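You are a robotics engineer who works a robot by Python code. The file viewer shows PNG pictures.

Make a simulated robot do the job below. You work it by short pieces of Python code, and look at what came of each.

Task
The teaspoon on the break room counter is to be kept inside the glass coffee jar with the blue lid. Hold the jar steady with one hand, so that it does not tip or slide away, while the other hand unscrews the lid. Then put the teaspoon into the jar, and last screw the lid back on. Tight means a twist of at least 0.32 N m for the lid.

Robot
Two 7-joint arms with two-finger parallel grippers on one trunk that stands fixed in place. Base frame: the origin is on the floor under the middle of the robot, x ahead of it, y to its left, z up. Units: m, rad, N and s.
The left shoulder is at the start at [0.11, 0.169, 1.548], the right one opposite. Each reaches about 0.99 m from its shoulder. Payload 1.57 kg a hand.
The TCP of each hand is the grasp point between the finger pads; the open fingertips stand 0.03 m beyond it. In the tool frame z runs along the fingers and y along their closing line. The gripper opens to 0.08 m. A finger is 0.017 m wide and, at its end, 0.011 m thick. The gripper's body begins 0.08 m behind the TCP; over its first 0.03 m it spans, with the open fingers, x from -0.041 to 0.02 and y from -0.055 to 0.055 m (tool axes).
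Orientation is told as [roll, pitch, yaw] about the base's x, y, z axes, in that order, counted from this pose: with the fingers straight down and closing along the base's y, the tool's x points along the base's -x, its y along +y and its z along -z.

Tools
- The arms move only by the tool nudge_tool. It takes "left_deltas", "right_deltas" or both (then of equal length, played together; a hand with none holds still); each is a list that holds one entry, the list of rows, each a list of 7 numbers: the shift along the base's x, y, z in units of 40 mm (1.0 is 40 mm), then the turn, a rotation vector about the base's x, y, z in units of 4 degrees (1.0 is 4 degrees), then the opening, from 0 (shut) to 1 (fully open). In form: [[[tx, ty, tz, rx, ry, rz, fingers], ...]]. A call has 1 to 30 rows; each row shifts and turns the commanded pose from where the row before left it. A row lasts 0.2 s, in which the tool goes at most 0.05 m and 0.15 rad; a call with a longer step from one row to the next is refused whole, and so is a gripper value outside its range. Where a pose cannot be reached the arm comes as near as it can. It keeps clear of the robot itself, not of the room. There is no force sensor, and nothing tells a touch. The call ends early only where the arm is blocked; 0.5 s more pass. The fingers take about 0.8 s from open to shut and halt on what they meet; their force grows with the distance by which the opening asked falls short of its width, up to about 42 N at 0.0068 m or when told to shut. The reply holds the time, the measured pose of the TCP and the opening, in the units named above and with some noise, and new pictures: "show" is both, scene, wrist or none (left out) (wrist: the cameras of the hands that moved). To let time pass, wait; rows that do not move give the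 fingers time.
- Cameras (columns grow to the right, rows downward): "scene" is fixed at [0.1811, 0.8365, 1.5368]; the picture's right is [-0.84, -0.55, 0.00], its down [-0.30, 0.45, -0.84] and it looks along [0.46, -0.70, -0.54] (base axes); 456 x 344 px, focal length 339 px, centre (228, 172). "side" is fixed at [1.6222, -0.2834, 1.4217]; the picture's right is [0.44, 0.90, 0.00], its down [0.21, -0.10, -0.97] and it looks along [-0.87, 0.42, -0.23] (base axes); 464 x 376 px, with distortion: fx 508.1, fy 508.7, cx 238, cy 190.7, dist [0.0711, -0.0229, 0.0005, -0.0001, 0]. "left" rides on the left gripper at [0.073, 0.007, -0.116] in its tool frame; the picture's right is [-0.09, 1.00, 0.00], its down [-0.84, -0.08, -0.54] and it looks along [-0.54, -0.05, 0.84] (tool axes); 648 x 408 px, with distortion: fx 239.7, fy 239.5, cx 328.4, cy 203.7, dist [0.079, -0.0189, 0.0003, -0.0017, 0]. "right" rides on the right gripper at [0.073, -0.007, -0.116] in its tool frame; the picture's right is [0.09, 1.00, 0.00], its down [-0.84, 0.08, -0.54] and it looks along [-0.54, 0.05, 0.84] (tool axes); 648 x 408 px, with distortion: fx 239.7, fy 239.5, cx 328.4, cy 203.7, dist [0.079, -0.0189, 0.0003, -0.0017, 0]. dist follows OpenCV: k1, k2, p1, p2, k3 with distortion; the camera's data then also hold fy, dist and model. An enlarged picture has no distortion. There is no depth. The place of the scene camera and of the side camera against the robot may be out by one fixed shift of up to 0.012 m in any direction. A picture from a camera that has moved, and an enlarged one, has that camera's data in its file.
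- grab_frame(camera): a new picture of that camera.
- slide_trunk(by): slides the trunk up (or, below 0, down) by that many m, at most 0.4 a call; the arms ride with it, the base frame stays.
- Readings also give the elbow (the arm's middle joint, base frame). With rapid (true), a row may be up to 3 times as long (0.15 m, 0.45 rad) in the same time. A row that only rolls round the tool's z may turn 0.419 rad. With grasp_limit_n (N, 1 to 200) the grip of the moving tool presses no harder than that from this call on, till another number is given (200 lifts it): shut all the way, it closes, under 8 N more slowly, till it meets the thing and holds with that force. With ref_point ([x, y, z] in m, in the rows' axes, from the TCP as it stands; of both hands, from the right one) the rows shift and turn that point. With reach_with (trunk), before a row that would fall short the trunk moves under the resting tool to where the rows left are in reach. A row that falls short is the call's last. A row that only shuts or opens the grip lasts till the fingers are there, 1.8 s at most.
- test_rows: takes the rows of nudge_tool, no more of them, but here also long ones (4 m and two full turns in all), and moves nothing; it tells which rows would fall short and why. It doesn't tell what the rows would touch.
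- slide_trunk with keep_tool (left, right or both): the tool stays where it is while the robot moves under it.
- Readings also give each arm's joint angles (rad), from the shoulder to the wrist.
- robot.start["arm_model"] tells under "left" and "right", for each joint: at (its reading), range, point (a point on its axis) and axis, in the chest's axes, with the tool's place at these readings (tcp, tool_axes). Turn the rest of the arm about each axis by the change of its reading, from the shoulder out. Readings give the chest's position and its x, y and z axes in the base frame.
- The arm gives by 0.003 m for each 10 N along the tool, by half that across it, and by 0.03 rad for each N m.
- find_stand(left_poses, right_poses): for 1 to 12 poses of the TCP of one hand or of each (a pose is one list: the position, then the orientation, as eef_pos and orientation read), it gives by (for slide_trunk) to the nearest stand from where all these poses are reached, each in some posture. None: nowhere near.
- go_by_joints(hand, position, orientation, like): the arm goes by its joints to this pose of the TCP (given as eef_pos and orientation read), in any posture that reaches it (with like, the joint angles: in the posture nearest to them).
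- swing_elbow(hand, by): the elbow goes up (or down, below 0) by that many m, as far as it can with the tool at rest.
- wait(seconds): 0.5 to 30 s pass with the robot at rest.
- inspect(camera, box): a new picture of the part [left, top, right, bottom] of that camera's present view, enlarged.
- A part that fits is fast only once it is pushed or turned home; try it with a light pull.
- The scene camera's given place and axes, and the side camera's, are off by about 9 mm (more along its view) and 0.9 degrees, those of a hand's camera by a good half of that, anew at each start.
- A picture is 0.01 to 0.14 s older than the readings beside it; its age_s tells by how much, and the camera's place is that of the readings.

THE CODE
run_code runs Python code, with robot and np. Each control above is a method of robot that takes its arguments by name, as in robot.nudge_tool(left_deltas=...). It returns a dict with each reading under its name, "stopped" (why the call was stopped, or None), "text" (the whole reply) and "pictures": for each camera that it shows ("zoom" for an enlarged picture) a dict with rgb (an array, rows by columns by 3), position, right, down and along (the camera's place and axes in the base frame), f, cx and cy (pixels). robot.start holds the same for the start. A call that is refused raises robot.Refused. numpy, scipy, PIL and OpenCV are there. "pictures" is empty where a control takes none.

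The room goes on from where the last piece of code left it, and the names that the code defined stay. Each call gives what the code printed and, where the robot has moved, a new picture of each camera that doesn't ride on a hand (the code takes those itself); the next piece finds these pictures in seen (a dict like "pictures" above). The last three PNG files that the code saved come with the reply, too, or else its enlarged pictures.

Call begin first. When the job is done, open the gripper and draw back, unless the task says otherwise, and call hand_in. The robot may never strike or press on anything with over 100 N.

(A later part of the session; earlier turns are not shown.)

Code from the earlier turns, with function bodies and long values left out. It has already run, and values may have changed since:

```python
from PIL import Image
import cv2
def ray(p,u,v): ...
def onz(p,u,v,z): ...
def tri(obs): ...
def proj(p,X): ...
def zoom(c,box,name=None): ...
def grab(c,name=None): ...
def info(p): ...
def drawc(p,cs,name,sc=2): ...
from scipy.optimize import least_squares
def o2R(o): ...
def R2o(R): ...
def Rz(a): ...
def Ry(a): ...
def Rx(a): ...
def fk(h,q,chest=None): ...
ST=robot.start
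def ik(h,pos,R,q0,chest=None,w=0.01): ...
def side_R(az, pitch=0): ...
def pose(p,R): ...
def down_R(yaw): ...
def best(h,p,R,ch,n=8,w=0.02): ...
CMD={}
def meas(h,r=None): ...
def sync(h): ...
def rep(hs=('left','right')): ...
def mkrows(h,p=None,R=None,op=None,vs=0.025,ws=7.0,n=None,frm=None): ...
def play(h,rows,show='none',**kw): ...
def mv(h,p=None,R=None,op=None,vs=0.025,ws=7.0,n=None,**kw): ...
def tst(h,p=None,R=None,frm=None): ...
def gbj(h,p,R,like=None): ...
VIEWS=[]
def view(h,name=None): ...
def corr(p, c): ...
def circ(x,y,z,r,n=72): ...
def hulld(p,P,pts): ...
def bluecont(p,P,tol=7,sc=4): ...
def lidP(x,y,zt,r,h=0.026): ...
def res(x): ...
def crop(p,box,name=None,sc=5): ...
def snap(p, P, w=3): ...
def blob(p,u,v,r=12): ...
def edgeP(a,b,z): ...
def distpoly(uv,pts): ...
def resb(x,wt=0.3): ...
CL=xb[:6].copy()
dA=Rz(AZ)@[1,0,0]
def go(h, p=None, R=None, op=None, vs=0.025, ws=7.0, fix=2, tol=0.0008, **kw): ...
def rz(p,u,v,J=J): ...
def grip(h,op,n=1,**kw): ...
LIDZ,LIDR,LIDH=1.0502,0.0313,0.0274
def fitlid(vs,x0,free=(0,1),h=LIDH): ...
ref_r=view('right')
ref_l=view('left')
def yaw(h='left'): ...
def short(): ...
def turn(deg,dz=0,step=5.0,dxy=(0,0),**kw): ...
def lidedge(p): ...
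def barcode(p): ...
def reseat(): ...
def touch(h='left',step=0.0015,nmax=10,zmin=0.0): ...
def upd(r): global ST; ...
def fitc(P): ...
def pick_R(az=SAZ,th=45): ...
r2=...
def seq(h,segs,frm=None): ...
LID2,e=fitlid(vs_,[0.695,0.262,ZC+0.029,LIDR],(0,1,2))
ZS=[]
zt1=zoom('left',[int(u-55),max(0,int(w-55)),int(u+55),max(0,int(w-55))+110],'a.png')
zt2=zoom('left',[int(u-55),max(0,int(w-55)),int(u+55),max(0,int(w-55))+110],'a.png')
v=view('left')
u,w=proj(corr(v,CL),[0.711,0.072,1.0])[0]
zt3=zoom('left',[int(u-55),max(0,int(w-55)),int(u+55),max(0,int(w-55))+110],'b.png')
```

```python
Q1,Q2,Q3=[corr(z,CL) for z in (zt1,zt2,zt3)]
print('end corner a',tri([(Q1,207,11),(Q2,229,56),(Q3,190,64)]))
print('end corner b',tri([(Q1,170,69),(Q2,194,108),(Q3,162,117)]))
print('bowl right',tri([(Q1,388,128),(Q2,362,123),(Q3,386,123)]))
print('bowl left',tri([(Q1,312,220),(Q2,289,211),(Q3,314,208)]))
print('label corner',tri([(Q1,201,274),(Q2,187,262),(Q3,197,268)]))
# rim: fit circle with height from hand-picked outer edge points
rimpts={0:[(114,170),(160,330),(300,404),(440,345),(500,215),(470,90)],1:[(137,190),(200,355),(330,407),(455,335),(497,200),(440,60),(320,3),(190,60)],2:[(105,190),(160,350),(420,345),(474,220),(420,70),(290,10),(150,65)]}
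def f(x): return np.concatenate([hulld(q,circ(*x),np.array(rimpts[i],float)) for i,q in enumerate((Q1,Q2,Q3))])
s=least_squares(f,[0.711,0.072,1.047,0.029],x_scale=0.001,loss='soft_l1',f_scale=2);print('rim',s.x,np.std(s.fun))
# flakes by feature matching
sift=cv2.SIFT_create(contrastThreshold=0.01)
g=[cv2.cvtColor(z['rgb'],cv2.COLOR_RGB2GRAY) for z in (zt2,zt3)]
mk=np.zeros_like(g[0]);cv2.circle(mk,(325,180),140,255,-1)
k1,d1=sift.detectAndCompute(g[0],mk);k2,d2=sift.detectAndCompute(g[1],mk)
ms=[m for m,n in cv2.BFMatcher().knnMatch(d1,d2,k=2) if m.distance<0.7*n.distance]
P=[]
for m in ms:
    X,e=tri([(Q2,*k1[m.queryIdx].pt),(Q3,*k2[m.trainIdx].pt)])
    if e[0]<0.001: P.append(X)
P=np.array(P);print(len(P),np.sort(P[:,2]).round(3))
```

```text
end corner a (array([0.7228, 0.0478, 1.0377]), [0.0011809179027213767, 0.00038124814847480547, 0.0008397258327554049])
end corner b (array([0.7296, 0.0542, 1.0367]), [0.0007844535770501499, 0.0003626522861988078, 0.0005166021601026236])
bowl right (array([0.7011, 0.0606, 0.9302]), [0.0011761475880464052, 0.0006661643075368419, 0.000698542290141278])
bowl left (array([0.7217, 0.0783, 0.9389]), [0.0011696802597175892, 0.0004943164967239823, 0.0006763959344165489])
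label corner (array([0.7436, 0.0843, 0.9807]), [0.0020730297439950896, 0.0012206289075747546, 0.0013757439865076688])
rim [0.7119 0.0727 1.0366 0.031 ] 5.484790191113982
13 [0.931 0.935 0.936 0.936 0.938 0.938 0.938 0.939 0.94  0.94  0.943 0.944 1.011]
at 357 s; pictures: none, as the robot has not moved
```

```python
EN=np.array([0.7250,0.0525])
go('left',[0.715,0.09,1.10],down_R(35),fix=0,op=0.0,grasp_limit_n=20)
go('left',np.r_[EN,1.086],down_R(35),fix=2,vs=0.01);short()
rb=zoom('right',[280,0,450,215])
zoom('side',[175,235,230,285],'a.png');zoom('scene',[200,118,245,160],'b.png');zoom('left',[280,130,370,220],'c.png');
```

```text
SHORT: ["left hand out of reach, approached as far as the arm can: row 1 (row 1: the arm can't take that pose from this posture; short by 0.005 m and 0.017 rad)"]
SHORT: ["left hand out of reach, approached as far as the arm can: row 2 (row 2: the arm can't take that pose from this posture; short by 0.004 m and 0.0 rad)"]
L [0.7197 0.0531 1.0848] yaw 35.1 tilt [0.007 0.002] op 0.0001 | R [0.711  0.0699 0.9407] az 30.39 up [-0.005 -0.003] op 0.0741 chest 1.3937
at 371 s; pictures: scene, side, a.png, b.png, c.png
```

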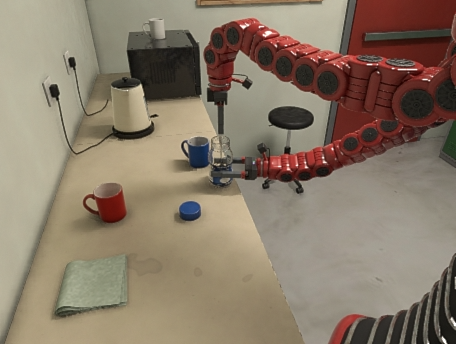

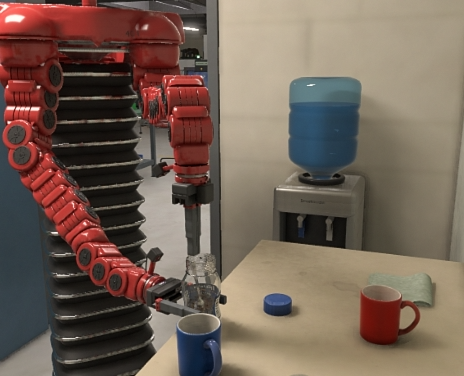

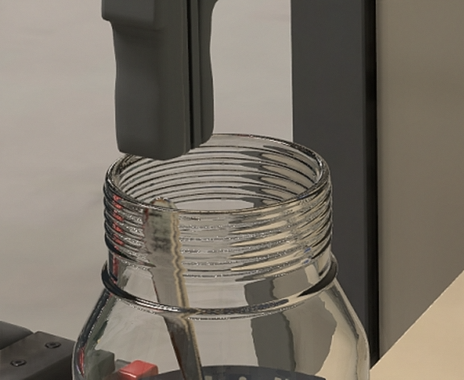

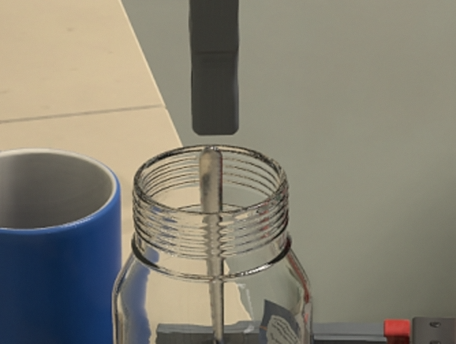

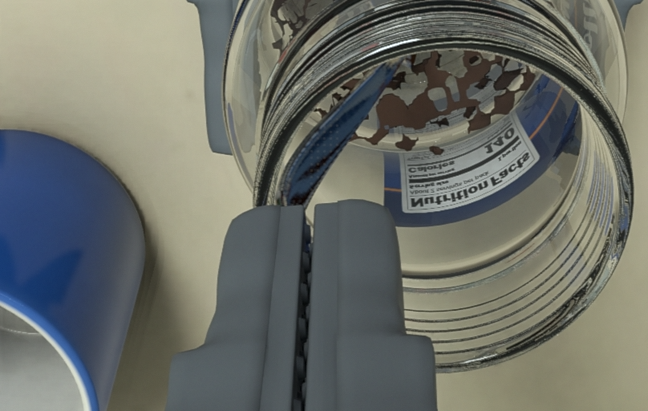

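```python
a0=zoom('side',[175,235,230,285])['rgb'];b0=zoom('right',[280,0,450,215])['rgb']
upd(robot.wait(seconds=25));short()
a1=zoom('side',[175,235,230,285])['rgb'];b1=zoom('right',[280,0,450,215])['rgb']
Image.fromarray(np.hstack([a0,a1])).save('a.png')
Image.fromarray(np.hstack([b0[:,160:500],b1[:,160:500]])).save('b.png')
rv=[v for v in VIEWS if v['h']=='right'];pn=view('right')
Image.fromarray(np.hstack([crop(v,(300,0,450,210),sc=3) for v in (rv[-3],rv[-1],pn)])).save('c.png')
```

```text
L [0.7209 0.052  1.0859] yaw 35.1 tilt [0.007 0.002] op 0.0001 | R [0.7118 0.0713 0.9412] az 30.23 up [-0.004 -0.001] op 0.0741 chest 1.3937
at 401 s; pictures: scene, side, a.png, b.png, c.png
```

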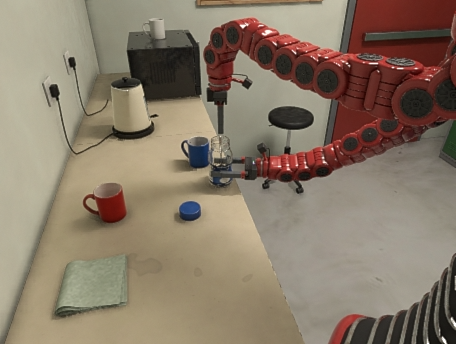

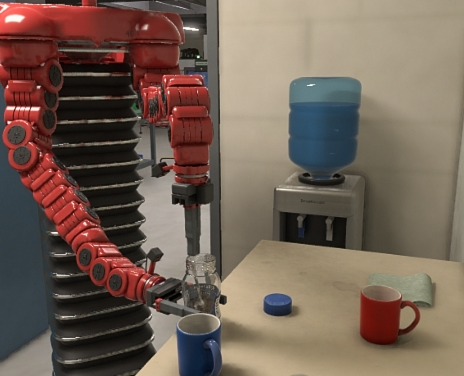

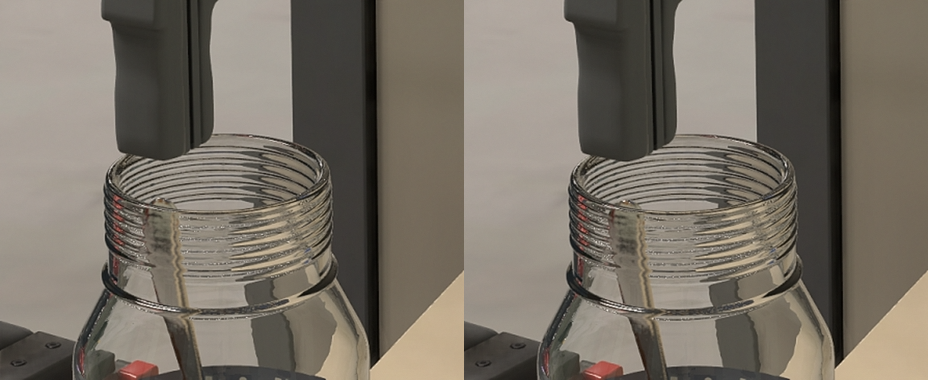

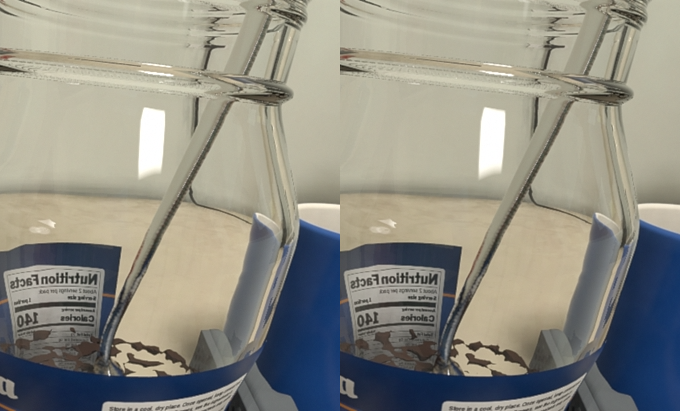

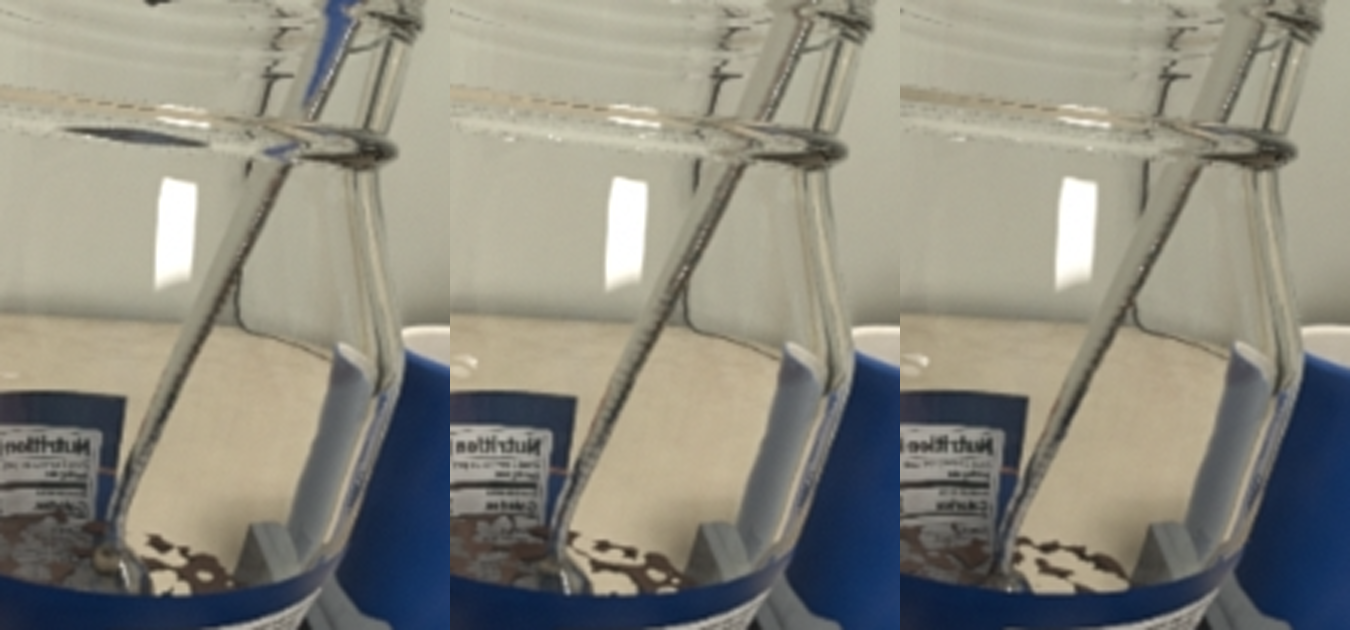

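```python
go('left',[0.705,0.075,1.095],down_R(35),fix=0,vs=0.012);short()
go('left',[0.695,0.22,1.09],down_R(70),fix=0,op=1.0,grasp_limit_n=200);short()
go('left',[LID2[0],LID2[1],0.96],down_R(70),fix=1,vs=0.02);short()
go('left',[LID2[0],LID2[1],0.918],down_R(70),fix=1,vs=0.01);short()
go('left',[LID2[0],LID2[1],0.9145],down_R(70),fix=1,vs=0.002);short()
v=view('left','a.png');x,_=fitlid([v],LID2);print(x)
def lid_in_hand(v=None,zt=None):
    v=v or view('left');p,R=v['tcp']
    x,e=fitlid([v],[p[0],p[1],zt,LIDR]);c=np.array([x[0],x[1],zt-0.014])
    return (R.T@(c-p)).round(4),e
print(lid_in_hand(v,0.9093))
for nm,vv,zt in [('first grip',ref_l,1.0502)]: print(nm,lid_in_hand(vv,zt))
```

```text
L [0.7033 0.0726 1.0948] yaw 35.0 tilt [ 0.001 -0.005] op 0.0001 | R [0.7118 0.0713 0.9412] az 30.23 up [-0.005 -0.002] op 0.0741 chest 1.3937
L [0.6955 0.2207 1.0865] yaw 70.0 tilt [-0.003 -0.001] op 0.0797 | R [0.7118 0.0713 0.9412] az 30.17 up [-0.006 -0.003] op 0.0741 chest 1.3941
L [0.6963 0.2641 0.9621] yaw 70.0 tilt [0.006 0.006] op 0.0797 | R [0.7119 0.0714 0.9412] az 30.11 up [-0.006 -0.002] op 0.0741 chest 1.391
L [0.6957 0.261  0.9168] yaw 70.1 tilt [-0.002 -0.002] op 0.0797 | R [0.712  0.0715 0.9412] az 30.23 up [-0.007 -0.002] op 0.0741 chest 1.391
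L [0.6943 0.2601 0.9139] yaw 70.0 tilt [ 0.001 -0.   ] op 0.0797 | R [0.712  0.0715 0.9412] az 30.34 up [-0.005 -0.001] op 0.0741 chest 1.3892
[0.6937 0.2625 0.9093 0.0313]
(array([-0.002 ,  0.0014,  0.0186]), 0.46)
first grip (array([0.0011, 0.0007, 0.0193]), 0.65)
at 415 s; pictures: scene, side, a.png
```

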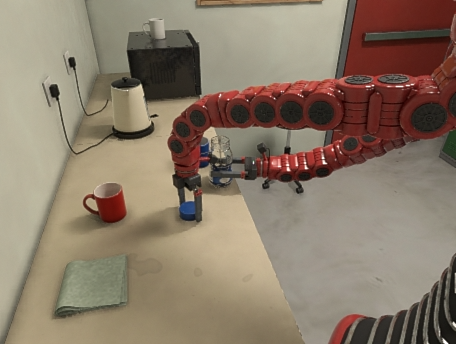

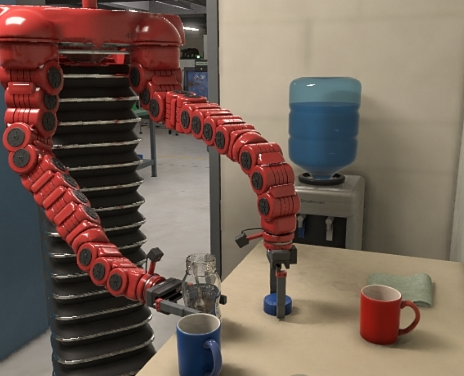

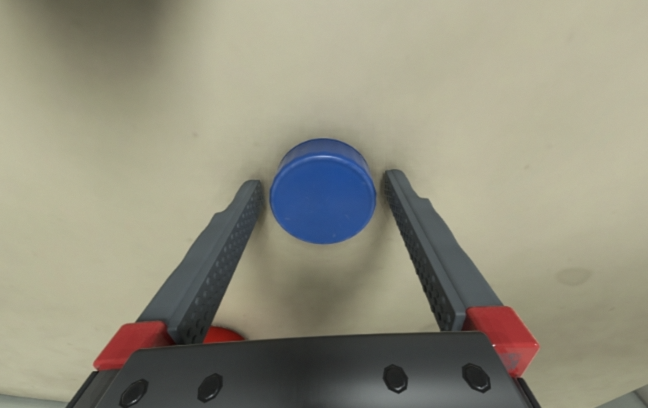

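```python
for k in range(3):
    o,e=lid_in_hand(None,0.9093);print(o,e)
    if abs(o[0])<0.0008: break
    sync('left');mv('left',CMD['left'][0]+CMD['left'][1][:,0]*o[0]*0.7,n=1);short()
grip('left',0.0,grasp_limit_n=7);short()
grip('left',0.0,n=3,grasp_limit_n=200);short()
LO,e=lid_in_hand(None,0.9093);print(LO,e);ZG=meas('left')[0][2]
sync('left');mv('left',CMD['left'][0]+[0,0,0.03],vs=0.008);short()
print(lid_in_hand(None,0.9093+meas('left')[0][2]-ZG));view('left','a.png');zoom('side',[240,255,320,325],'b.png');
```

```text
[-0.002   0.0014  0.0186] 0.44
L [0.6949 0.2611 0.9148] yaw 69.8 tilt [-0.001  0.   ] op 0.0797 | R [0.7121 0.0716 0.9412] az 30.29 up [-0.006 -0.002] op 0.0741 chest 1.3891
[0.0007 0.0006 0.0195] 0.41
L [0.6936 0.2629 0.9155] yaw 70.1 tilt [-0.002  0.002] op 0.0651 | R [0.7121 0.0717 0.9412] az 30.17 up [-0.006 -0.002] op 0.0741 chest 1.3891
L [0.694  0.2629 0.9155] yaw 70.1 tilt [-0.001 -0.001] op 0.0646 | R [0.7121 0.0717 0.9412] az 30.29 up [-0.006 -0.002] op 0.0741 chest 1.3891
[ 0.0012 -0.0001  0.0202] 0.48
L [0.6946 0.2628 0.9439] yaw 70.1 tilt [ 0.004 -0.   ] op 0.0646 | R [0.7121 0.0717 0.9412] az 30.11 up [-0.006 -0.001] op 0.0741 chest 1.3891
(array([-0.0011, -0.0009,  0.0202]), 0.59)
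at 428 s; pictures: scene, side, a.png, b.png
```

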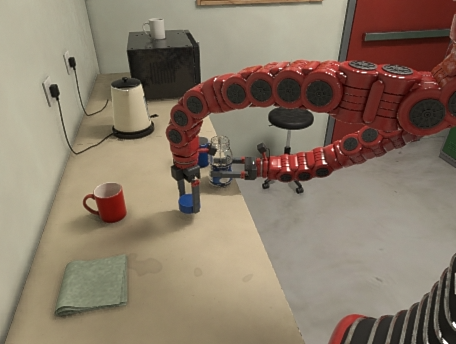

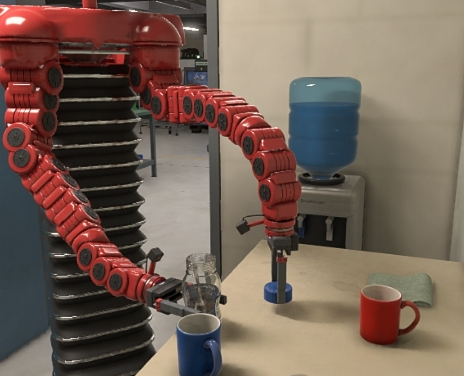

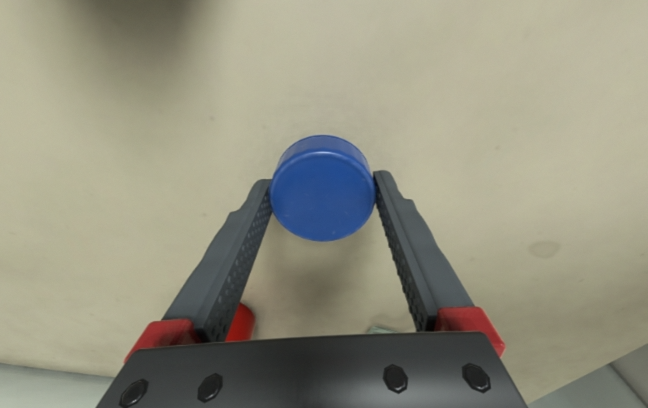

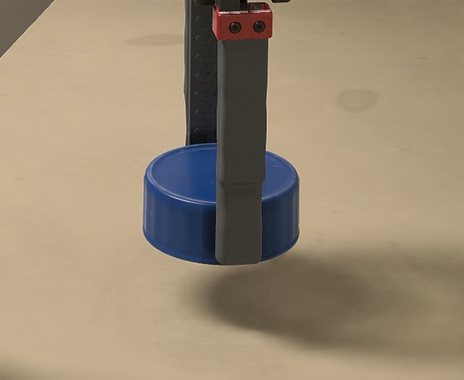

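```python
go('left',[0.695,0.24,1.105],down_R(105),fix=0,vs=0.02);short()
def mouth(): return meas('right')[0][:2]+[0.0004,0.0005]
go('left',np.r_[mouth(),1.105],down_R(140),fix=0,vs=0.015);short()
go('left',np.r_[mouth(),1.087],down_R(140),fix=3,vs=0.005,tol=0.0006);short();print(mouth(),ST['left_joint angles'])
print(lid_in_hand(None,0.9093+meas('left')[0][2]-ZG))
zoom('side',[175,232,230,282],'a.png');zoom('scene',[200,120,245,162],'b.png');zoom('left',[260,100,390,250],'c.png');
```

```text
L [0.6962 0.2392 1.1051] yaw 104.7 tilt [0.003 0.001] op 0.0646 | R [0.712  0.0718 0.9412] az 30.11 up [-0.005 -0.001] op 0.0741 chest 1.3846
L [0.7096 0.071  1.1056] yaw 140.3 tilt [-0.002 -0.005] op 0.0646 | R [0.7117 0.0718 0.9412] az 30.17 up [-0.004 -0.001] op 0.0741 chest 1.3838
L [0.7117 0.0723 1.0871] yaw 139.8 tilt [ 0.    -0.001] op 0.0646 | R [0.7117 0.0718 0.9412] az 30.29 up [-0.005 -0.002] op 0.0741 chest 1.3838
[0.7121 0.0723] [0.188, 0.581, -0.237, -0.01, 0.079, -0.56, 2.726]
(array([-0.0001, -0.0012,  0.0202]), 0.7)
at 441 s; pictures: scene, side, a.png, b.png, c.png
```

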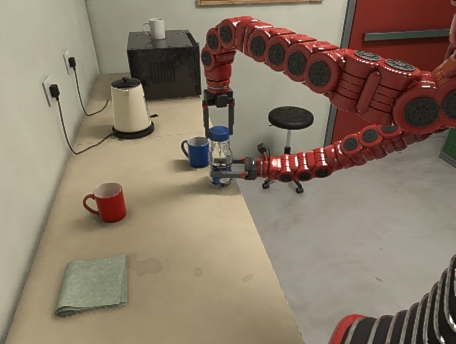

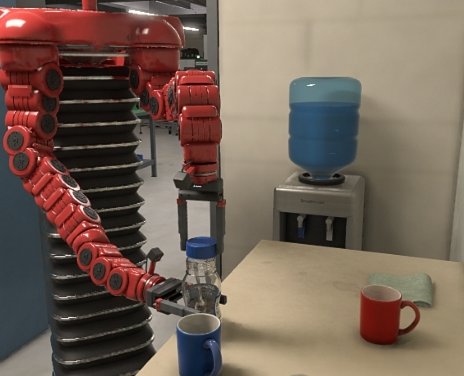

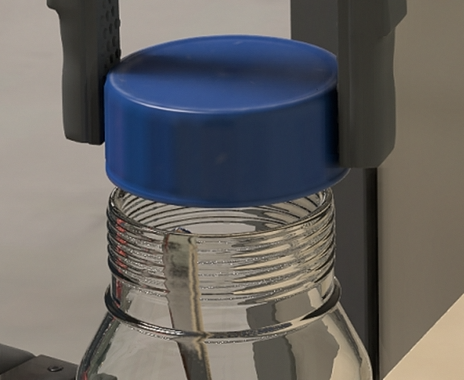

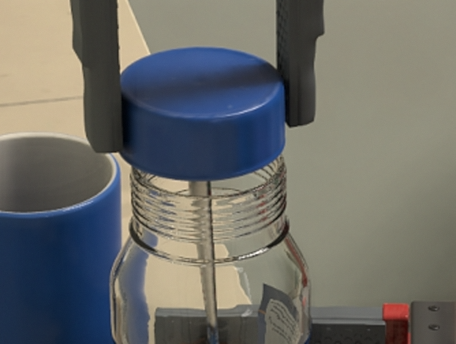

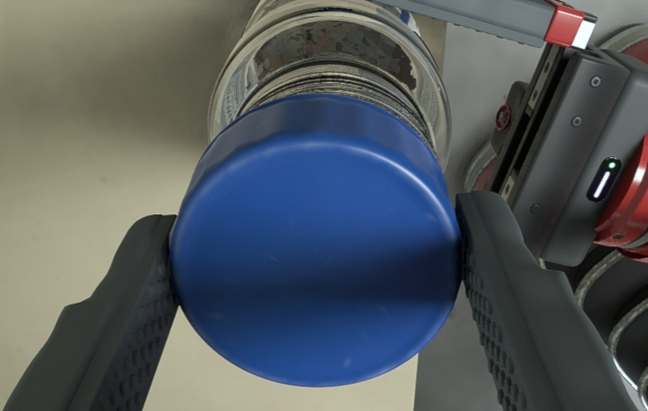

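```python
MO=np.array([0.7117-0.0019,0.0723-0.0010])-meas('right')[0][:2]
def tgt(): return meas('right')[0][:2]+MO
go('left',np.r_[tgt(),1.083],down_R(140),fix=3,vs=0.003,tol=0.0006);short();print(tgt())
zoom('side',[175,232,230,282],'a.png');zoom('scene',[200,120,245,162],'b.png');
```

```text
L [0.7087 0.0716 1.0832] yaw 139.7 tilt [-0.01   0.004] op 0.0646 | R [0.7119 0.0718 0.9412] az 30.17 up [-0.006 -0.003] op 0.0737 chest 1.3838
[0.71   0.0713]
at 448 s; pictures: scene, side, a.png, b.png
```

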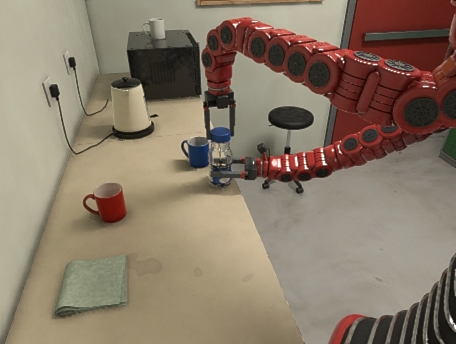

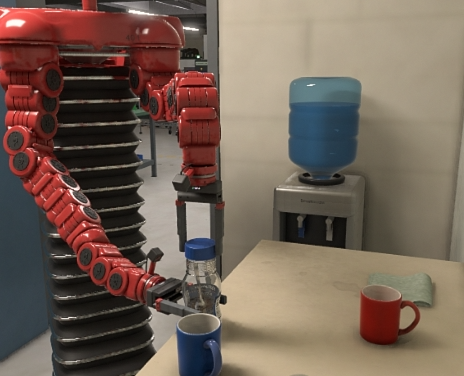

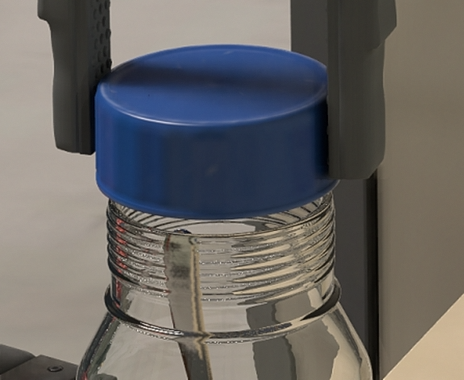

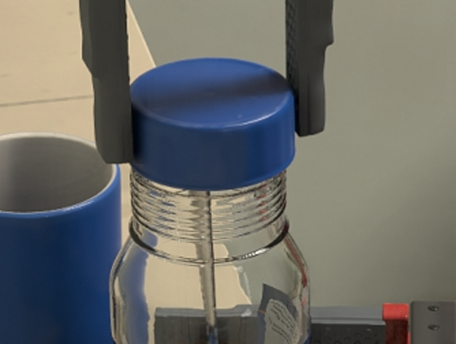

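```python
MO=np.array([0.7104,0.0717])-np.array([0.7119,0.0718])
def step_down(dz,g=0.6):
    p,R=meas('left');e=tgt()-p[:2]
    tilt=np.cross(R[:,2],[0,0,-1.0]);tilt=tilt*0.5 if np.linalg.norm(tilt)>0.005 else tilt*0
    play('left',[[e[0]*g/0.04,e[1]*g/0.04,dz/0.04,*(np.degrees(tilt)/4),0.0]]);short()
step_down(-0.001,0.8)
zc0=meas('left')[0][2];acc=0
for k in range(5):
    step_down(-0.002);acc+=0.002
    if meas('left')[0][2]-(zc0-acc)>0.0035: print('lagging');break
zoom('side',[175,232,230,282],'a.png');zoom('scene',[200,120,245,162],'b.png');
```

```text
L [0.7113 0.0722 1.0805] yaw 139.7 tilt [ 0.001 -0.001] op 0.0646 | R [0.7119 0.0718 0.9412] az 30.23 up [-0.004 -0.002] op 0.0737 chest 1.3838
L [0.709  0.0713 1.0795] yaw 139.7 tilt [-0.001  0.001] op 0.0646 | R [0.7119 0.0718 0.9412] az 30.40 up [-0.005 -0.003] op 0.0737 chest 1.3838
L [0.7109 0.0726 1.0762] yaw 139.7 tilt [-0.001  0.001] op 0.0646 | R [0.7119 0.0718 0.9412] az 30.29 up [-0.005 -0.003] op 0.0737 chest 1.3838
L [0.7118 0.0705 1.077 ] yaw 139.7 tilt [-0.001  0.001] op 0.0646 | R [0.7119 0.0718 0.9412] az 30.11 up [-0.005 -0.002] op 0.0737 chest 1.3838
L [0.709  0.0712 1.0734] yaw 139.7 tilt [-0.001  0.001] op 0.0646 | R [0.7119 0.0718 0.9412] az 30.00 up [-0.005 -0.002] op 0.0737 chest 1.3838
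L [0.7108 0.0714 1.0715] yaw 139.7 tilt [0.001 0.002] op 0.0646 | R [0.7119 0.0718 0.9412] az 30.34 up [-0.005 -0.002] op 0.0737 chest 1.3838
at 456 s; pictures: scene, side, a.png, b.png
```

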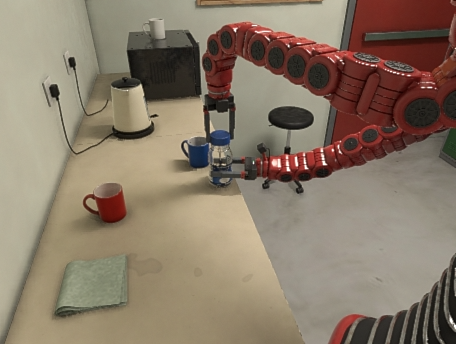

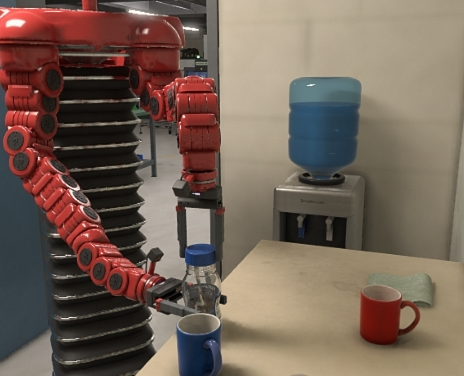

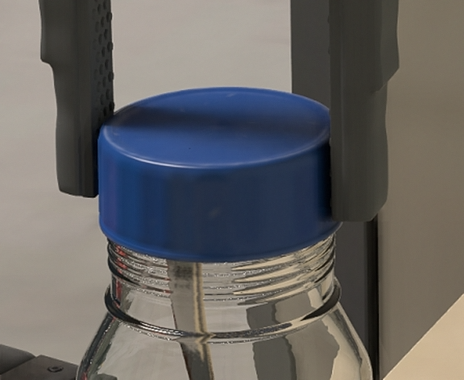

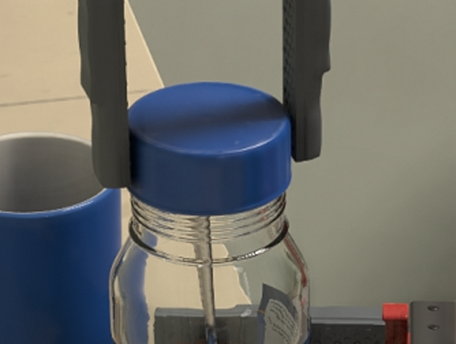

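```python
log=[meas('left')[0][2]]
for k in range(10):
    step_down(-0.002 if log[-1]>1.063 else -0.0013,0.3);log.append(meas('left')[0][2])
    print('   ',lidedge(grab('right')))
    if len(log)>=3 and log[-3]-log[-1]<0.0007: break
zoom('side',[175,232,230,282],'a.png');zoom('right',[230,0,480,110],'b.png');
```

```text
L [0.71   0.0721 1.0698] yaw 139.7 tilt [-0.001  0.001] op 0.0646 | R [0.712  0.0718 0.9412] az 30.29 up [-0.004 -0.002] op 0.0737 chest 1.3838
    [None, None, None, None, None]
L [0.7092 0.0713 1.068 ] yaw 139.7 tilt [ 0.001 -0.001] op 0.0646 | R [0.712  0.0718 0.9412] az 30.29 up [-0.003 -0.002] op 0.0737 chest 1.3838
    [None, None, None, None, None]
L [0.7108 0.0726 1.066 ] yaw 139.7 tilt [ 0.001 -0.001] op 0.0646 | R [0.712  0.0718 0.9412] az 30.34 up [-0.005 -0.002] op 0.0737 chest 1.3838
    [None, None, None, None, None]
L [0.7107 0.0725 1.0641] yaw 139.7 tilt [-0.001  0.001] op 0.0646 | R [0.712  0.0718 0.9412] az 30.23 up [-0.004 -0.002] op 0.0737 chest 1.3838
    [None, None, None, None, None]
L [0.7101 0.073  1.0613] yaw 139.7 tilt [0. 0.] op 0.0646 | R [0.712  0.0718 0.9412] az 30.29 up [-0.004 -0.002] op 0.0737 chest 1.3838
    [None, None, None, None, None]
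L [0.7108 0.072  1.06  ] yaw 139.8 tilt [-0.001 -0.002] op 0.0646 | R [0.7121 0.0708 0.9407] az 30.23 up [-0.004 -0.002] op 0.0737 chest 1.3838
    [None, None, None, None, None]
L [0.7107 0.0715 1.0598] yaw 139.8 tilt [ 0.001 -0.002] op 0.0646 | R [0.7121 0.0708 0.9407] az 30.34 up [-0.005 -0.002] op 0.0737 chest 1.3838
    [None, None, None, None, 4.3]
L [0.7117 0.0712 1.0572] yaw 139.7 tilt [0.004 0.003] op 0.0646 | R [0.7121 0.0709 0.9408] az 30.23 up [-0.004 -0.002] op 0.0737 chest 1.3827
    [None, None, None, None, 9.1]
L [0.7119 0.0713 1.0572] yaw 139.8 tilt [ 0.002 -0.002] op 0.0646 | R [0.7121 0.0709 0.9407] az 30.34 up [-0.004 -0.002] op 0.0737 chest 1.3827
    [None, None, None, None, 8.7]
L [0.712  0.0712 1.0572] yaw 139.8 tilt [ 0.002 -0.001] op 0.0646 | R [0.7121 0.0709 0.9407] az 30.33 up [-0.006 -0.004] op 0.0737 chest 1.3846
    [None, None, None, None, 8.8]
at 466 s; pictures: scene, side, a.png, b.png
```

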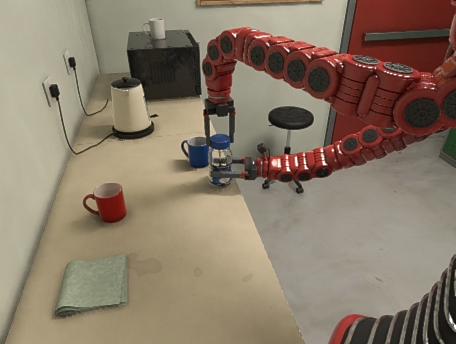

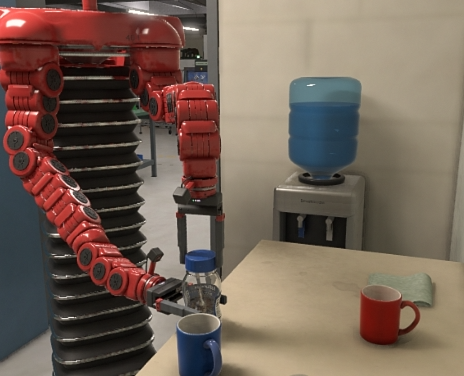

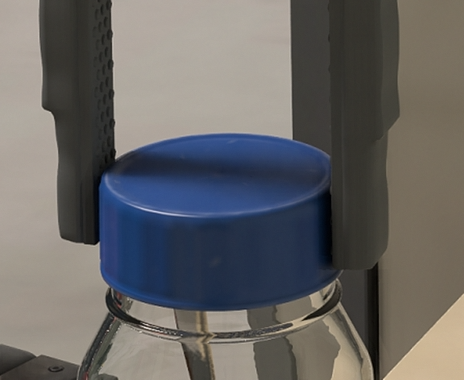

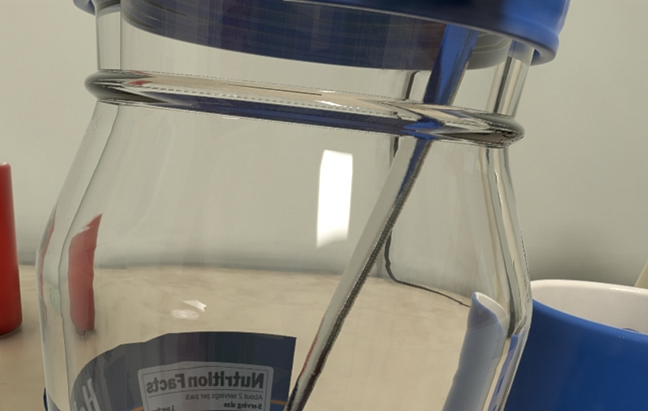

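```python
ref_r2=view('right')
def label_shift(p,ref=None):
    ref=ref or ref_r2
    a=cv2.cvtColor(p['rgb'],cv2.COLOR_RGB2GRAY);t=cv2.cvtColor(ref['rgb'],cv2.COLOR_RGB2GRAY)[250:300,278:350]
    m=cv2.matchTemplate(a[235:315,240:390],t,cv2.TM_CCOEFF_NORMED);y,x=np.unravel_index(m.argmax(),m.shape)
    return int(x+240-278),int(y+235-250),round(float(m.max()),2)
def azR():
    R=meas('right')[1];return np.degrees(np.arctan2(R[1,2],R[0,2]))
AZ0=30.3;Y0=yaw();tot=0
for d in (15,30,45,45,45,40):
    turn(-d,-0.0003*d/45,4);tot+=d;short();p=grab('right')
    lag=(yaw()-(Y0-tot)+180)%360-180
    print('    turned',tot,'lag %.2f'%lag,'right twist %.2f'%(azR()-AZ0),lidedge(p),label_shift(p))
    if lag>0.7 or azR()-AZ0<-0.6: break
zoom('right',[230,0,480,110],'b.png');
```

```text
L [0.7118 0.0708 1.057 ] yaw 125.0 tilt [0.001 0.001] op 0.0646 | R [0.712  0.0706 0.9408] az 30.05 up [-0.005 -0.003] op 0.0737 chest 1.3845
    turned 15 lag 0.16 right twist -0.25 [None, None, None, None, 9.1] (0, 0, 1.0)
L [0.7117 0.0709 1.0567] yaw 95.1 tilt [ 0.001 -0.001] op 0.0646 | R [0.7119 0.0705 0.9408] az 30.11 up [-0.005 -0.003] op 0.0737 chest 1.3845
    turned 45 lag 0.25 right twist -0.19 [None, None, None, 5.1, 10.8] (0, 0, 1.0)
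L [0.7114 0.0714 1.0569] yaw 50.1 tilt [0.003 0.002] op 0.0646 | R [0.7118 0.0704 0.9408] az 30.10 up [-0.003 -0.002] op 0.0737 chest 1.3845
    turned 90 lag 0.33 right twist -0.20 [None, None, 3.1, 8.2, 14.0] (0, 0, 1.0)
L [0.7113 0.0712 1.0565] yaw 5.0 tilt [0.004 0.002] op 0.0646 | R [0.7117 0.0704 0.9408] az 30.17 up [-0.004 -0.002] op 0.0737 chest 1.3845
    turned 135 lag 0.24 right twist -0.13 [None, 2.0, 5.3, 10.0, 16.4] (0, 0, 1.0)
L [0.7107 0.0707 1.056 ] yaw -39.9 tilt [ 0.005 -0.   ] op 0.0646 | R [0.7116 0.0704 0.9408] az 30.06 up [-0.005 -0.001] op 0.0737 chest 1.3845
    turned 180 lag 0.26 right twist -0.24 [2.2, 3.7, 8.0, None, None] (0, 0, 1.0)
L [0.7109 0.0707 1.0555] yaw -80.2 tilt [ 0.001 -0.002] op 0.0646 | R [0.7117 0.0705 0.9407] az 30.29 up [-0.004 -0.002] op 0.0737 chest 1.3827
    turned 220 lag -0.02 right twist -0.01 [None, 6.1, 10.7, 14.7, 21.0] (0, 0, 1.0)
at 485 s; pictures: scene, side, b.png
```

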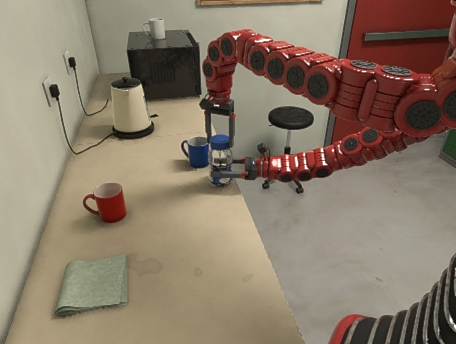

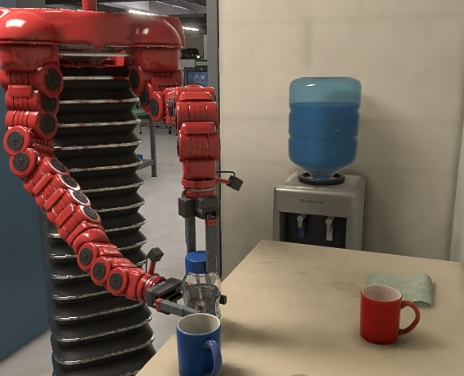

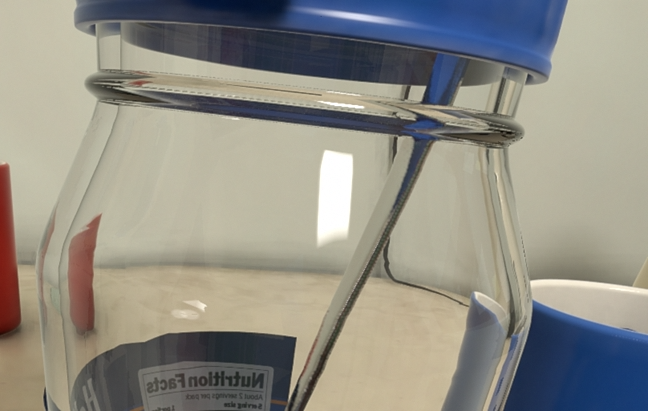

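```python
def status():
    p=grab('right');lag=(yaw()-(Y0-tot)+180)%360-180;tw=azR()-AZ0
    print('turned %.1f lag %.2f twist %.2f  ~Nm %.2f / %.2f'%(tot,lag,tw,np.radians(lag)/0.03,-np.radians(tw)/0.03),lidedge(p),label_shift(p),meas('left')[0],ST['left_opening'],ST['left_joint angles'][6])
    return lag,tw,label_shift(p)
while tot<300:
    d=10 if tot<250 else 3
    turn(-d,-0.00005*d/10,2.5);tot+=d
    lag,tw,ls=status()
    if (lag-tw)>1.7 or abs(ls[0])>1: break
```

```text
turned 230.0 lag 0.07 twist -0.19  ~Nm 0.04 / 0.11 [4.6, 6.5, 10.6, 15.4, 21.3] (0, 0, 1.0) [0.7111 0.0707 1.0554] 0.0646 -1.272
turned 240.0 lag 0.22 twist -0.07  ~Nm 0.13 / 0.04 [None, 6.7, 11.0, 16.6, 22.2] (0, 0, 1.0) [0.709  0.07   1.0555] 0.0646 -1.438
turned 250.0 lag 0.19 twist -0.13  ~Nm 0.11 / 0.07 [5.4, 6.9, 11.6, 16.4, 22.6] (0, 0, 1.0) [0.7095 0.07   1.0553] 0.0646 -1.62
turned 253.0 lag 0.61 twist -0.47  ~Nm 0.36 / 0.27 [5.1, 6.7, 11.6, 16.6, 22.7] (0, 0, 1.0) [0.7108 0.0703 1.0559] 0.0646 -1.667
turned 256.0 lag 1.03 twist -0.41  ~Nm 0.60 / 0.24 [5.2, 6.9, 11.9, 16.8, 22.8] (0, 0, 1.0) [0.7108 0.07   1.0559] 0.0646 -1.712
turned 259.0 lag 0.77 twist -0.47  ~Nm 0.45 / 0.27 [5.2, 6.8, 12.0, 16.9, 22.9] (0, 0, 1.0) [0.7109 0.07   1.0559] 0.0646 -1.768
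turned 262.0 lag 0.96 twist -0.60  ~Nm 0.56 / 0.35 [5.4, 7.1, 12.3, 17.2, 23.0] (0, 0, 1.0) [0.7109 0.0699 1.0558] 0.0646 -1.819
turned 265.0 lag 1.15 twist -0.88  ~Nm 0.67 / 0.51 [5.6, 7.1, 12.3, 17.4, 23.2] (0, 0, 1.0) [0.7109 0.0698 1.0558] 0.0646 -1.866
at 497 s; pictures: scene, side
```

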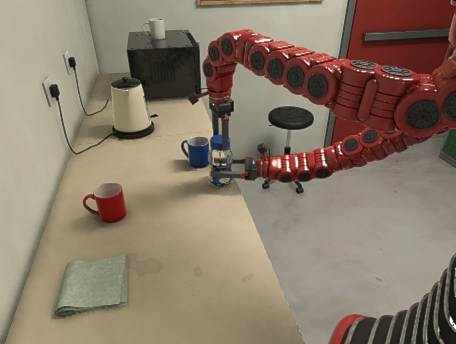

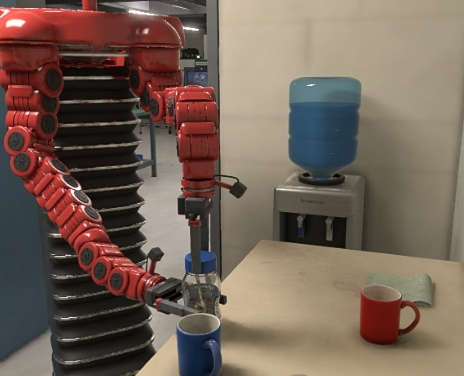

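```python
for k in range(3):
    turn(-2,0,2);tot+=2
    lag,tw,ls=status()
    if tw<-1.15 or abs(ls[0])>1: break
upd(robot.wait(seconds=1));status();short()
zoom('right',[230,0,480,110],'b.png');
```

```text
turned 267.0 lag 1.15 twist -0.88  ~Nm 0.67 / 0.51 [5.5, 7.0, 12.3, 17.5, 23.3] (0, 0, 0.99) [0.7109 0.0698 1.0558] 0.0646 -1.901
turned 269.0 lag 1.20 twist -0.87  ~Nm 0.70 / 0.51 [5.6, 7.5, 12.4, 17.9, 23.3] (0, 0, 0.99) [0.7099 0.0703 1.0558] 0.0646 -1.932
turned 271.0 lag 1.42 twist -0.82  ~Nm 0.83 / 0.47 [5.5, 7.6, 12.1, 17.7, 23.2] (0, 0, 0.99) [0.7103 0.0705 1.0557] 0.0646 -1.972
turned 271.0 lag 1.08 twist -0.99  ~Nm 0.63 / 0.57 [5.5, 7.3, 11.9, 17.6, 23.2] (0, 0, 0.99) [0.7103 0.0704 1.0557] 0.0646 -1.976
L [0.7103 0.0704 1.0557] yaw -130.1 tilt [0. 0.] op 0.0646 | R [0.7093 0.0698 0.9414] az 29.31 up [-0.003 -0.002] op 0.0737 chest 1.3827
at 503 s; pictures: scene, side, b.png
```

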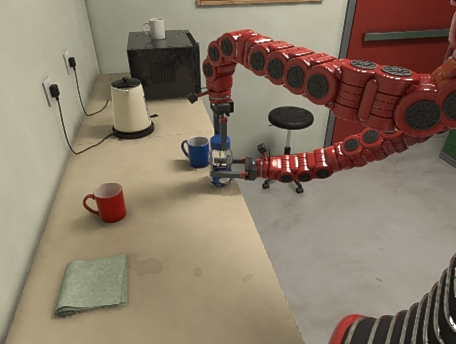

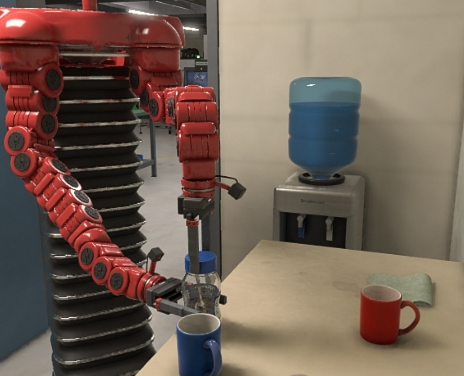

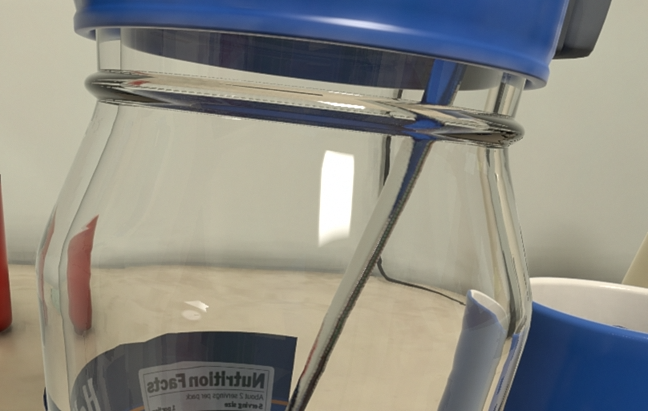

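```python
for k in range(3):
    turn(-2,0,2);tot+=2
    lag,tw,ls=status()
    if tw<-1.3 or abs(ls[0])>1: break
short()
```

```text
turned 273.0 lag 1.25 twist -1.05  ~Nm 0.72 / 0.61 [5.5, 7.7, 12.4, 18.1, 23.5] (-1, 0, 0.99) [0.7102 0.0703 1.0557] 0.0646 -2.007
turned 275.0 lag 1.24 twist -0.99  ~Nm 0.72 / 0.57 [5.6, 7.9, 12.5, 17.9, 23.7] (-1, 0, 0.99) [0.7099 0.0703 1.0557] 0.0646 -2.035
turned 277.0 lag 2.04 twist -1.10  ~Nm 1.19 / 0.64 [5.9, 8.1, 12.6, 17.9, 23.8] (-1, 0, 0.99) [0.7097 0.0703 1.0558] 0.0646 -2.056
L [0.7097 0.0703 1.0558] yaw -135.2 tilt [ 0.005 -0.001] op 0.0646 | R [0.709  0.0696 0.9415] az 29.20 up [-0.005 -0.001] op 0.0737 chest 1.3827
at 509 s; pictures: scene, side
```

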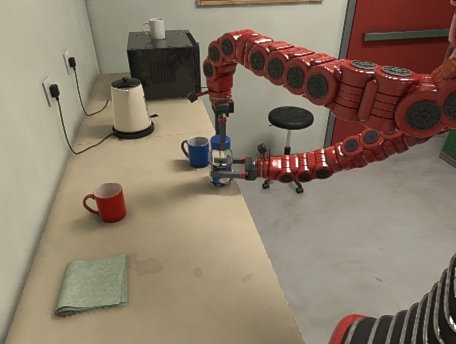

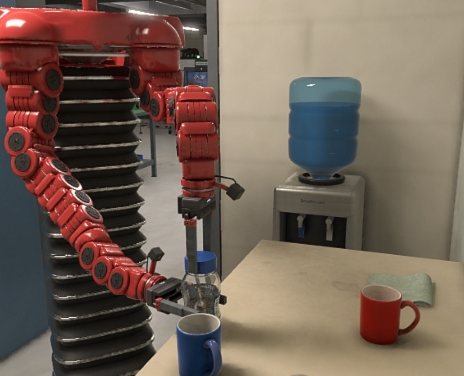

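```python
def badge_angle(p,C):
    im=p['rgb'].astype(int);m=(im[...,0]>150)&(im[...,1]>70)&(im[...,1]<170)&(im[...,2]<60);m[:200]=0;m[330:]=0;m[:,:240]=0;m[:,400:]=0
    ys,xs=np.nonzero(m);u,v=xs.mean(),ys.mean();o,d=ray(p,u,v)
    a=d[:2]@d[:2];b=2*(o[:2]-C)@d[:2];c=(o[:2]-C)@(o[:2]-C)-0.0375**2;t=(-b-np.sqrt(b*b-4*a*c))/(2*a);X=o+t*d
    return round(np.degrees(np.arctan2(X[1]-C[1],X[0]-C[0])),1),round(X[2],3),(round(u),round(v))
pn=view('right')
print(badge_angle(r2,np.array([0.7129,0.0699])),badge_angle(ref_r,ref_r['tcp'][0][:2]+[0.001,0]),badge_angle(pn,pn['tcp'][0][:2]))
turn(2.0,0.001,2);short()
grip('right',1.0);grip('right',1.0,n=2);short()
sync('right');mv('right',CMD['right'][0]-dA*0.045,vs=0.006);short()
mv('right',CMD['right'][0]-dA*0.035,vs=0.012);short()
pn=view('right','a.png');print(badge_angle(pn,meas('left')[0][:2]))
```

```text
Traceback (most recent call last):
  File "code84", line 8, in <module>
    print(badge_angle(r2,np.array([0.7129,0.0699])),badge_angle(ref_r,ref_r['tcp'][0][:2]+[0.001,0]),badge_angle(pn,pn['tcp'][0][:2]))
          ~~~~~~~~~~~^^^^^^^^^^^^^^^^^^^^^^^^^^^^^^
  File "code84", line 3, in badge_angle
    im=p['rgb'].astype(int);m=(im[...,0]>150)&(im[...,1]>70)&(im[...,1]<170)&(im[...,2]<60);m[:200]=0;m[330:]=0;m[:,:240]=0;m[:,400:]=0
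       ~^^^^^^^
TypeError: list indices must be integers or slices, not str
at 513 s; pictures: none, as the robot has not moved
```

```python
def badge_angle(p,C):
    im=p['rgb'].astype(int);m=(im[...,0]>140)&(im[...,1]>70)&(im[...,1]<170)&(im[...,2]<60);m[:120]=0;m[330:]=0;m[:,:240]=0;m[:,400:]=0
    ys,xs=np.nonzero(m);u,v=xs.mean(),ys.mean();o,d=ray(p,u,v)
    a=d[:2]@d[:2];b=2*(o[:2]-C)@d[:2];c=(o[:2]-C)@(o[:2]-C)-0.038**2;t=(-b-np.sqrt(b*b-4*a*c))/(2*a);X=o+t*d
    return round(float(np.degrees(np.arctan2(X[1]-C[1],X[0]-C[0]))%360),1),round(float(X[2]),3),(round(u),round(v))
rv=[v for v in VIEWS if v['h']=='right'];pn=view('right')
print([badge_angle(v,np.array([0.7129,0.0699])) for v in rv[:3]],badge_angle(ref_r,ref_r['tcp'][0][:2]+[0.001,0]),badge_angle(pn,pn['tcp'][0][:2]))
turn(2.0,0.001,2);short()
grip('right',1.0);grip('right',1.0,n=2);short()
sync('right');mv('right',CMD['right'][0]-dA*0.045,vs=0.006);short()
mv('right',CMD['right'][0]-dA*0.02,vs=0.012);short()
pn=view('right','a.png');print(badge_angle(pn,meas('left')[0][:2]))
```

```text
[(162.3, 0.923, (298, 148)), (164.2, 0.922, (288, 188)), (162.0, 0.92, (282, 220))] (165.1, 0.919, (272, 258)) (184.4, 0.923, (293, 271))
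L [0.7098 0.0705 1.0557] yaw -134.6 tilt [ 0.004 -0.001] op 0.0646 | R [0.7089 0.0698 0.9415] az 29.60 up [-0.006 -0.002] op 0.0736 chest 1.3827
L [0.7102 0.0703 1.0557] yaw -135.2 tilt [ 0.002 -0.002] op 0.0646 | R [0.7094 0.0708 0.9357] az 30.23 up [0.002 0.002] op 0.0801 chest 1.3837
L [0.7098 0.0703 1.0558] yaw -135.2 tilt [-0.004  0.001] op 0.0646 | R [0.6706 0.0475 0.9342] az 30.23 up [0.002 0.002] op 0.0801 chest 1.384
L [0.7097 0.0703 1.0558] yaw -135.2 tilt [-0.004  0.001] op 0.0646 | R [0.654  0.0382 0.9363] az 30.34 up [0.004 0.004] op 0.0801 chest 1.3758
(183.3, 0.923, (305, 192))
at 523 s; pictures: scene, side, a.png
```

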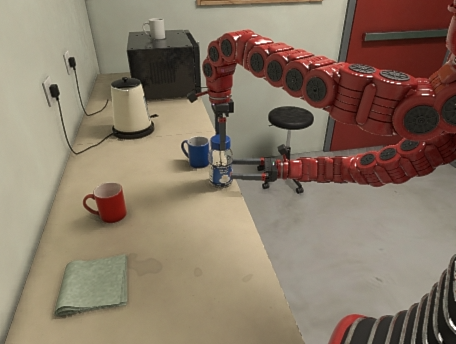

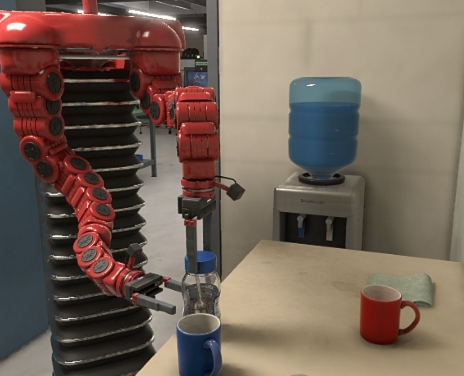

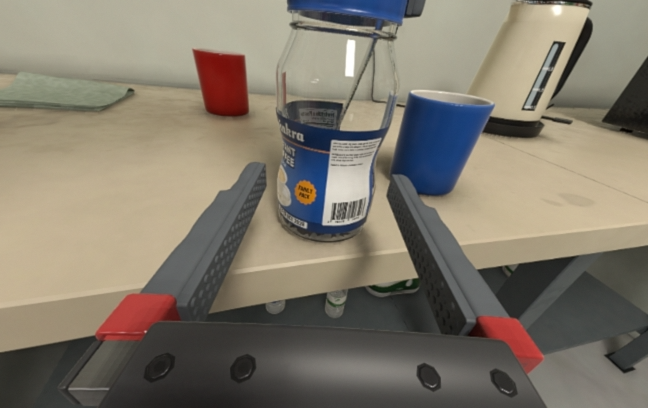

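```python
turn(-20,0,2.5);short()
pn=view('right');print(badge_angle(pn,meas('left')[0][:2]))
grip('left',1.0);grip('left',1.0,n=2);short()
sync('left');mv('left',CMD['left'][0]+[0,0,0.03],vs=0.006);short()
mv('left',CMD['left'][0]+[-0.005,0,0.025],vs=0.01);short()
v=view('left','a.png');print(fitlid([v],[0.711,0.07,LIDZ,LIDR]))
pn=view('right','b.png');print(badge_angle(pn,np.array([0.71,0.0703])))
Image.fromarray(np.hstack([crop(rv[1],(260,0,420,250),sc=3),crop(pn,(260,0,420,250),sc=3)])).save('c.png')
```

```text
L [0.7117 0.0706 1.0554] yaw -154.9 tilt [-0.002 -0.001] op 0.0646 | R [0.6542 0.0383 0.9359] az 30.23 up [0.002 0.003] op 0.0801 chest 1.376
(163.6, 0.922, (293, 185))
L [0.7091 0.0701 1.0556] yaw -155.5 tilt [-0.005 -0.002] op 0.08 | R [0.6541 0.0382 0.936 ] az 30.17 up [0.004 0.005] op 0.0801 chest 1.376
L [0.7101 0.0702 1.0858] yaw -155.5 tilt [-0.004 -0.002] op 0.08 | R [0.6542 0.0381 0.936 ] az 30.11 up [0.004 0.005] op 0.0801 chest 1.3674
L [0.7027 0.0716 1.1107] yaw -155.4 tilt [-0.004 -0.002] op 0.08 | R [0.654  0.0382 0.936 ] az 30.23 up [0.003 0.004] op 0.0801 chest 1.3651
(array([0.7118, 0.0699, 1.0502, 0.0313]), 0.95)
(165.2, 0.923, (294, 185))
at 535 s; pictures: scene, side, a.png, b.png, c.png
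```

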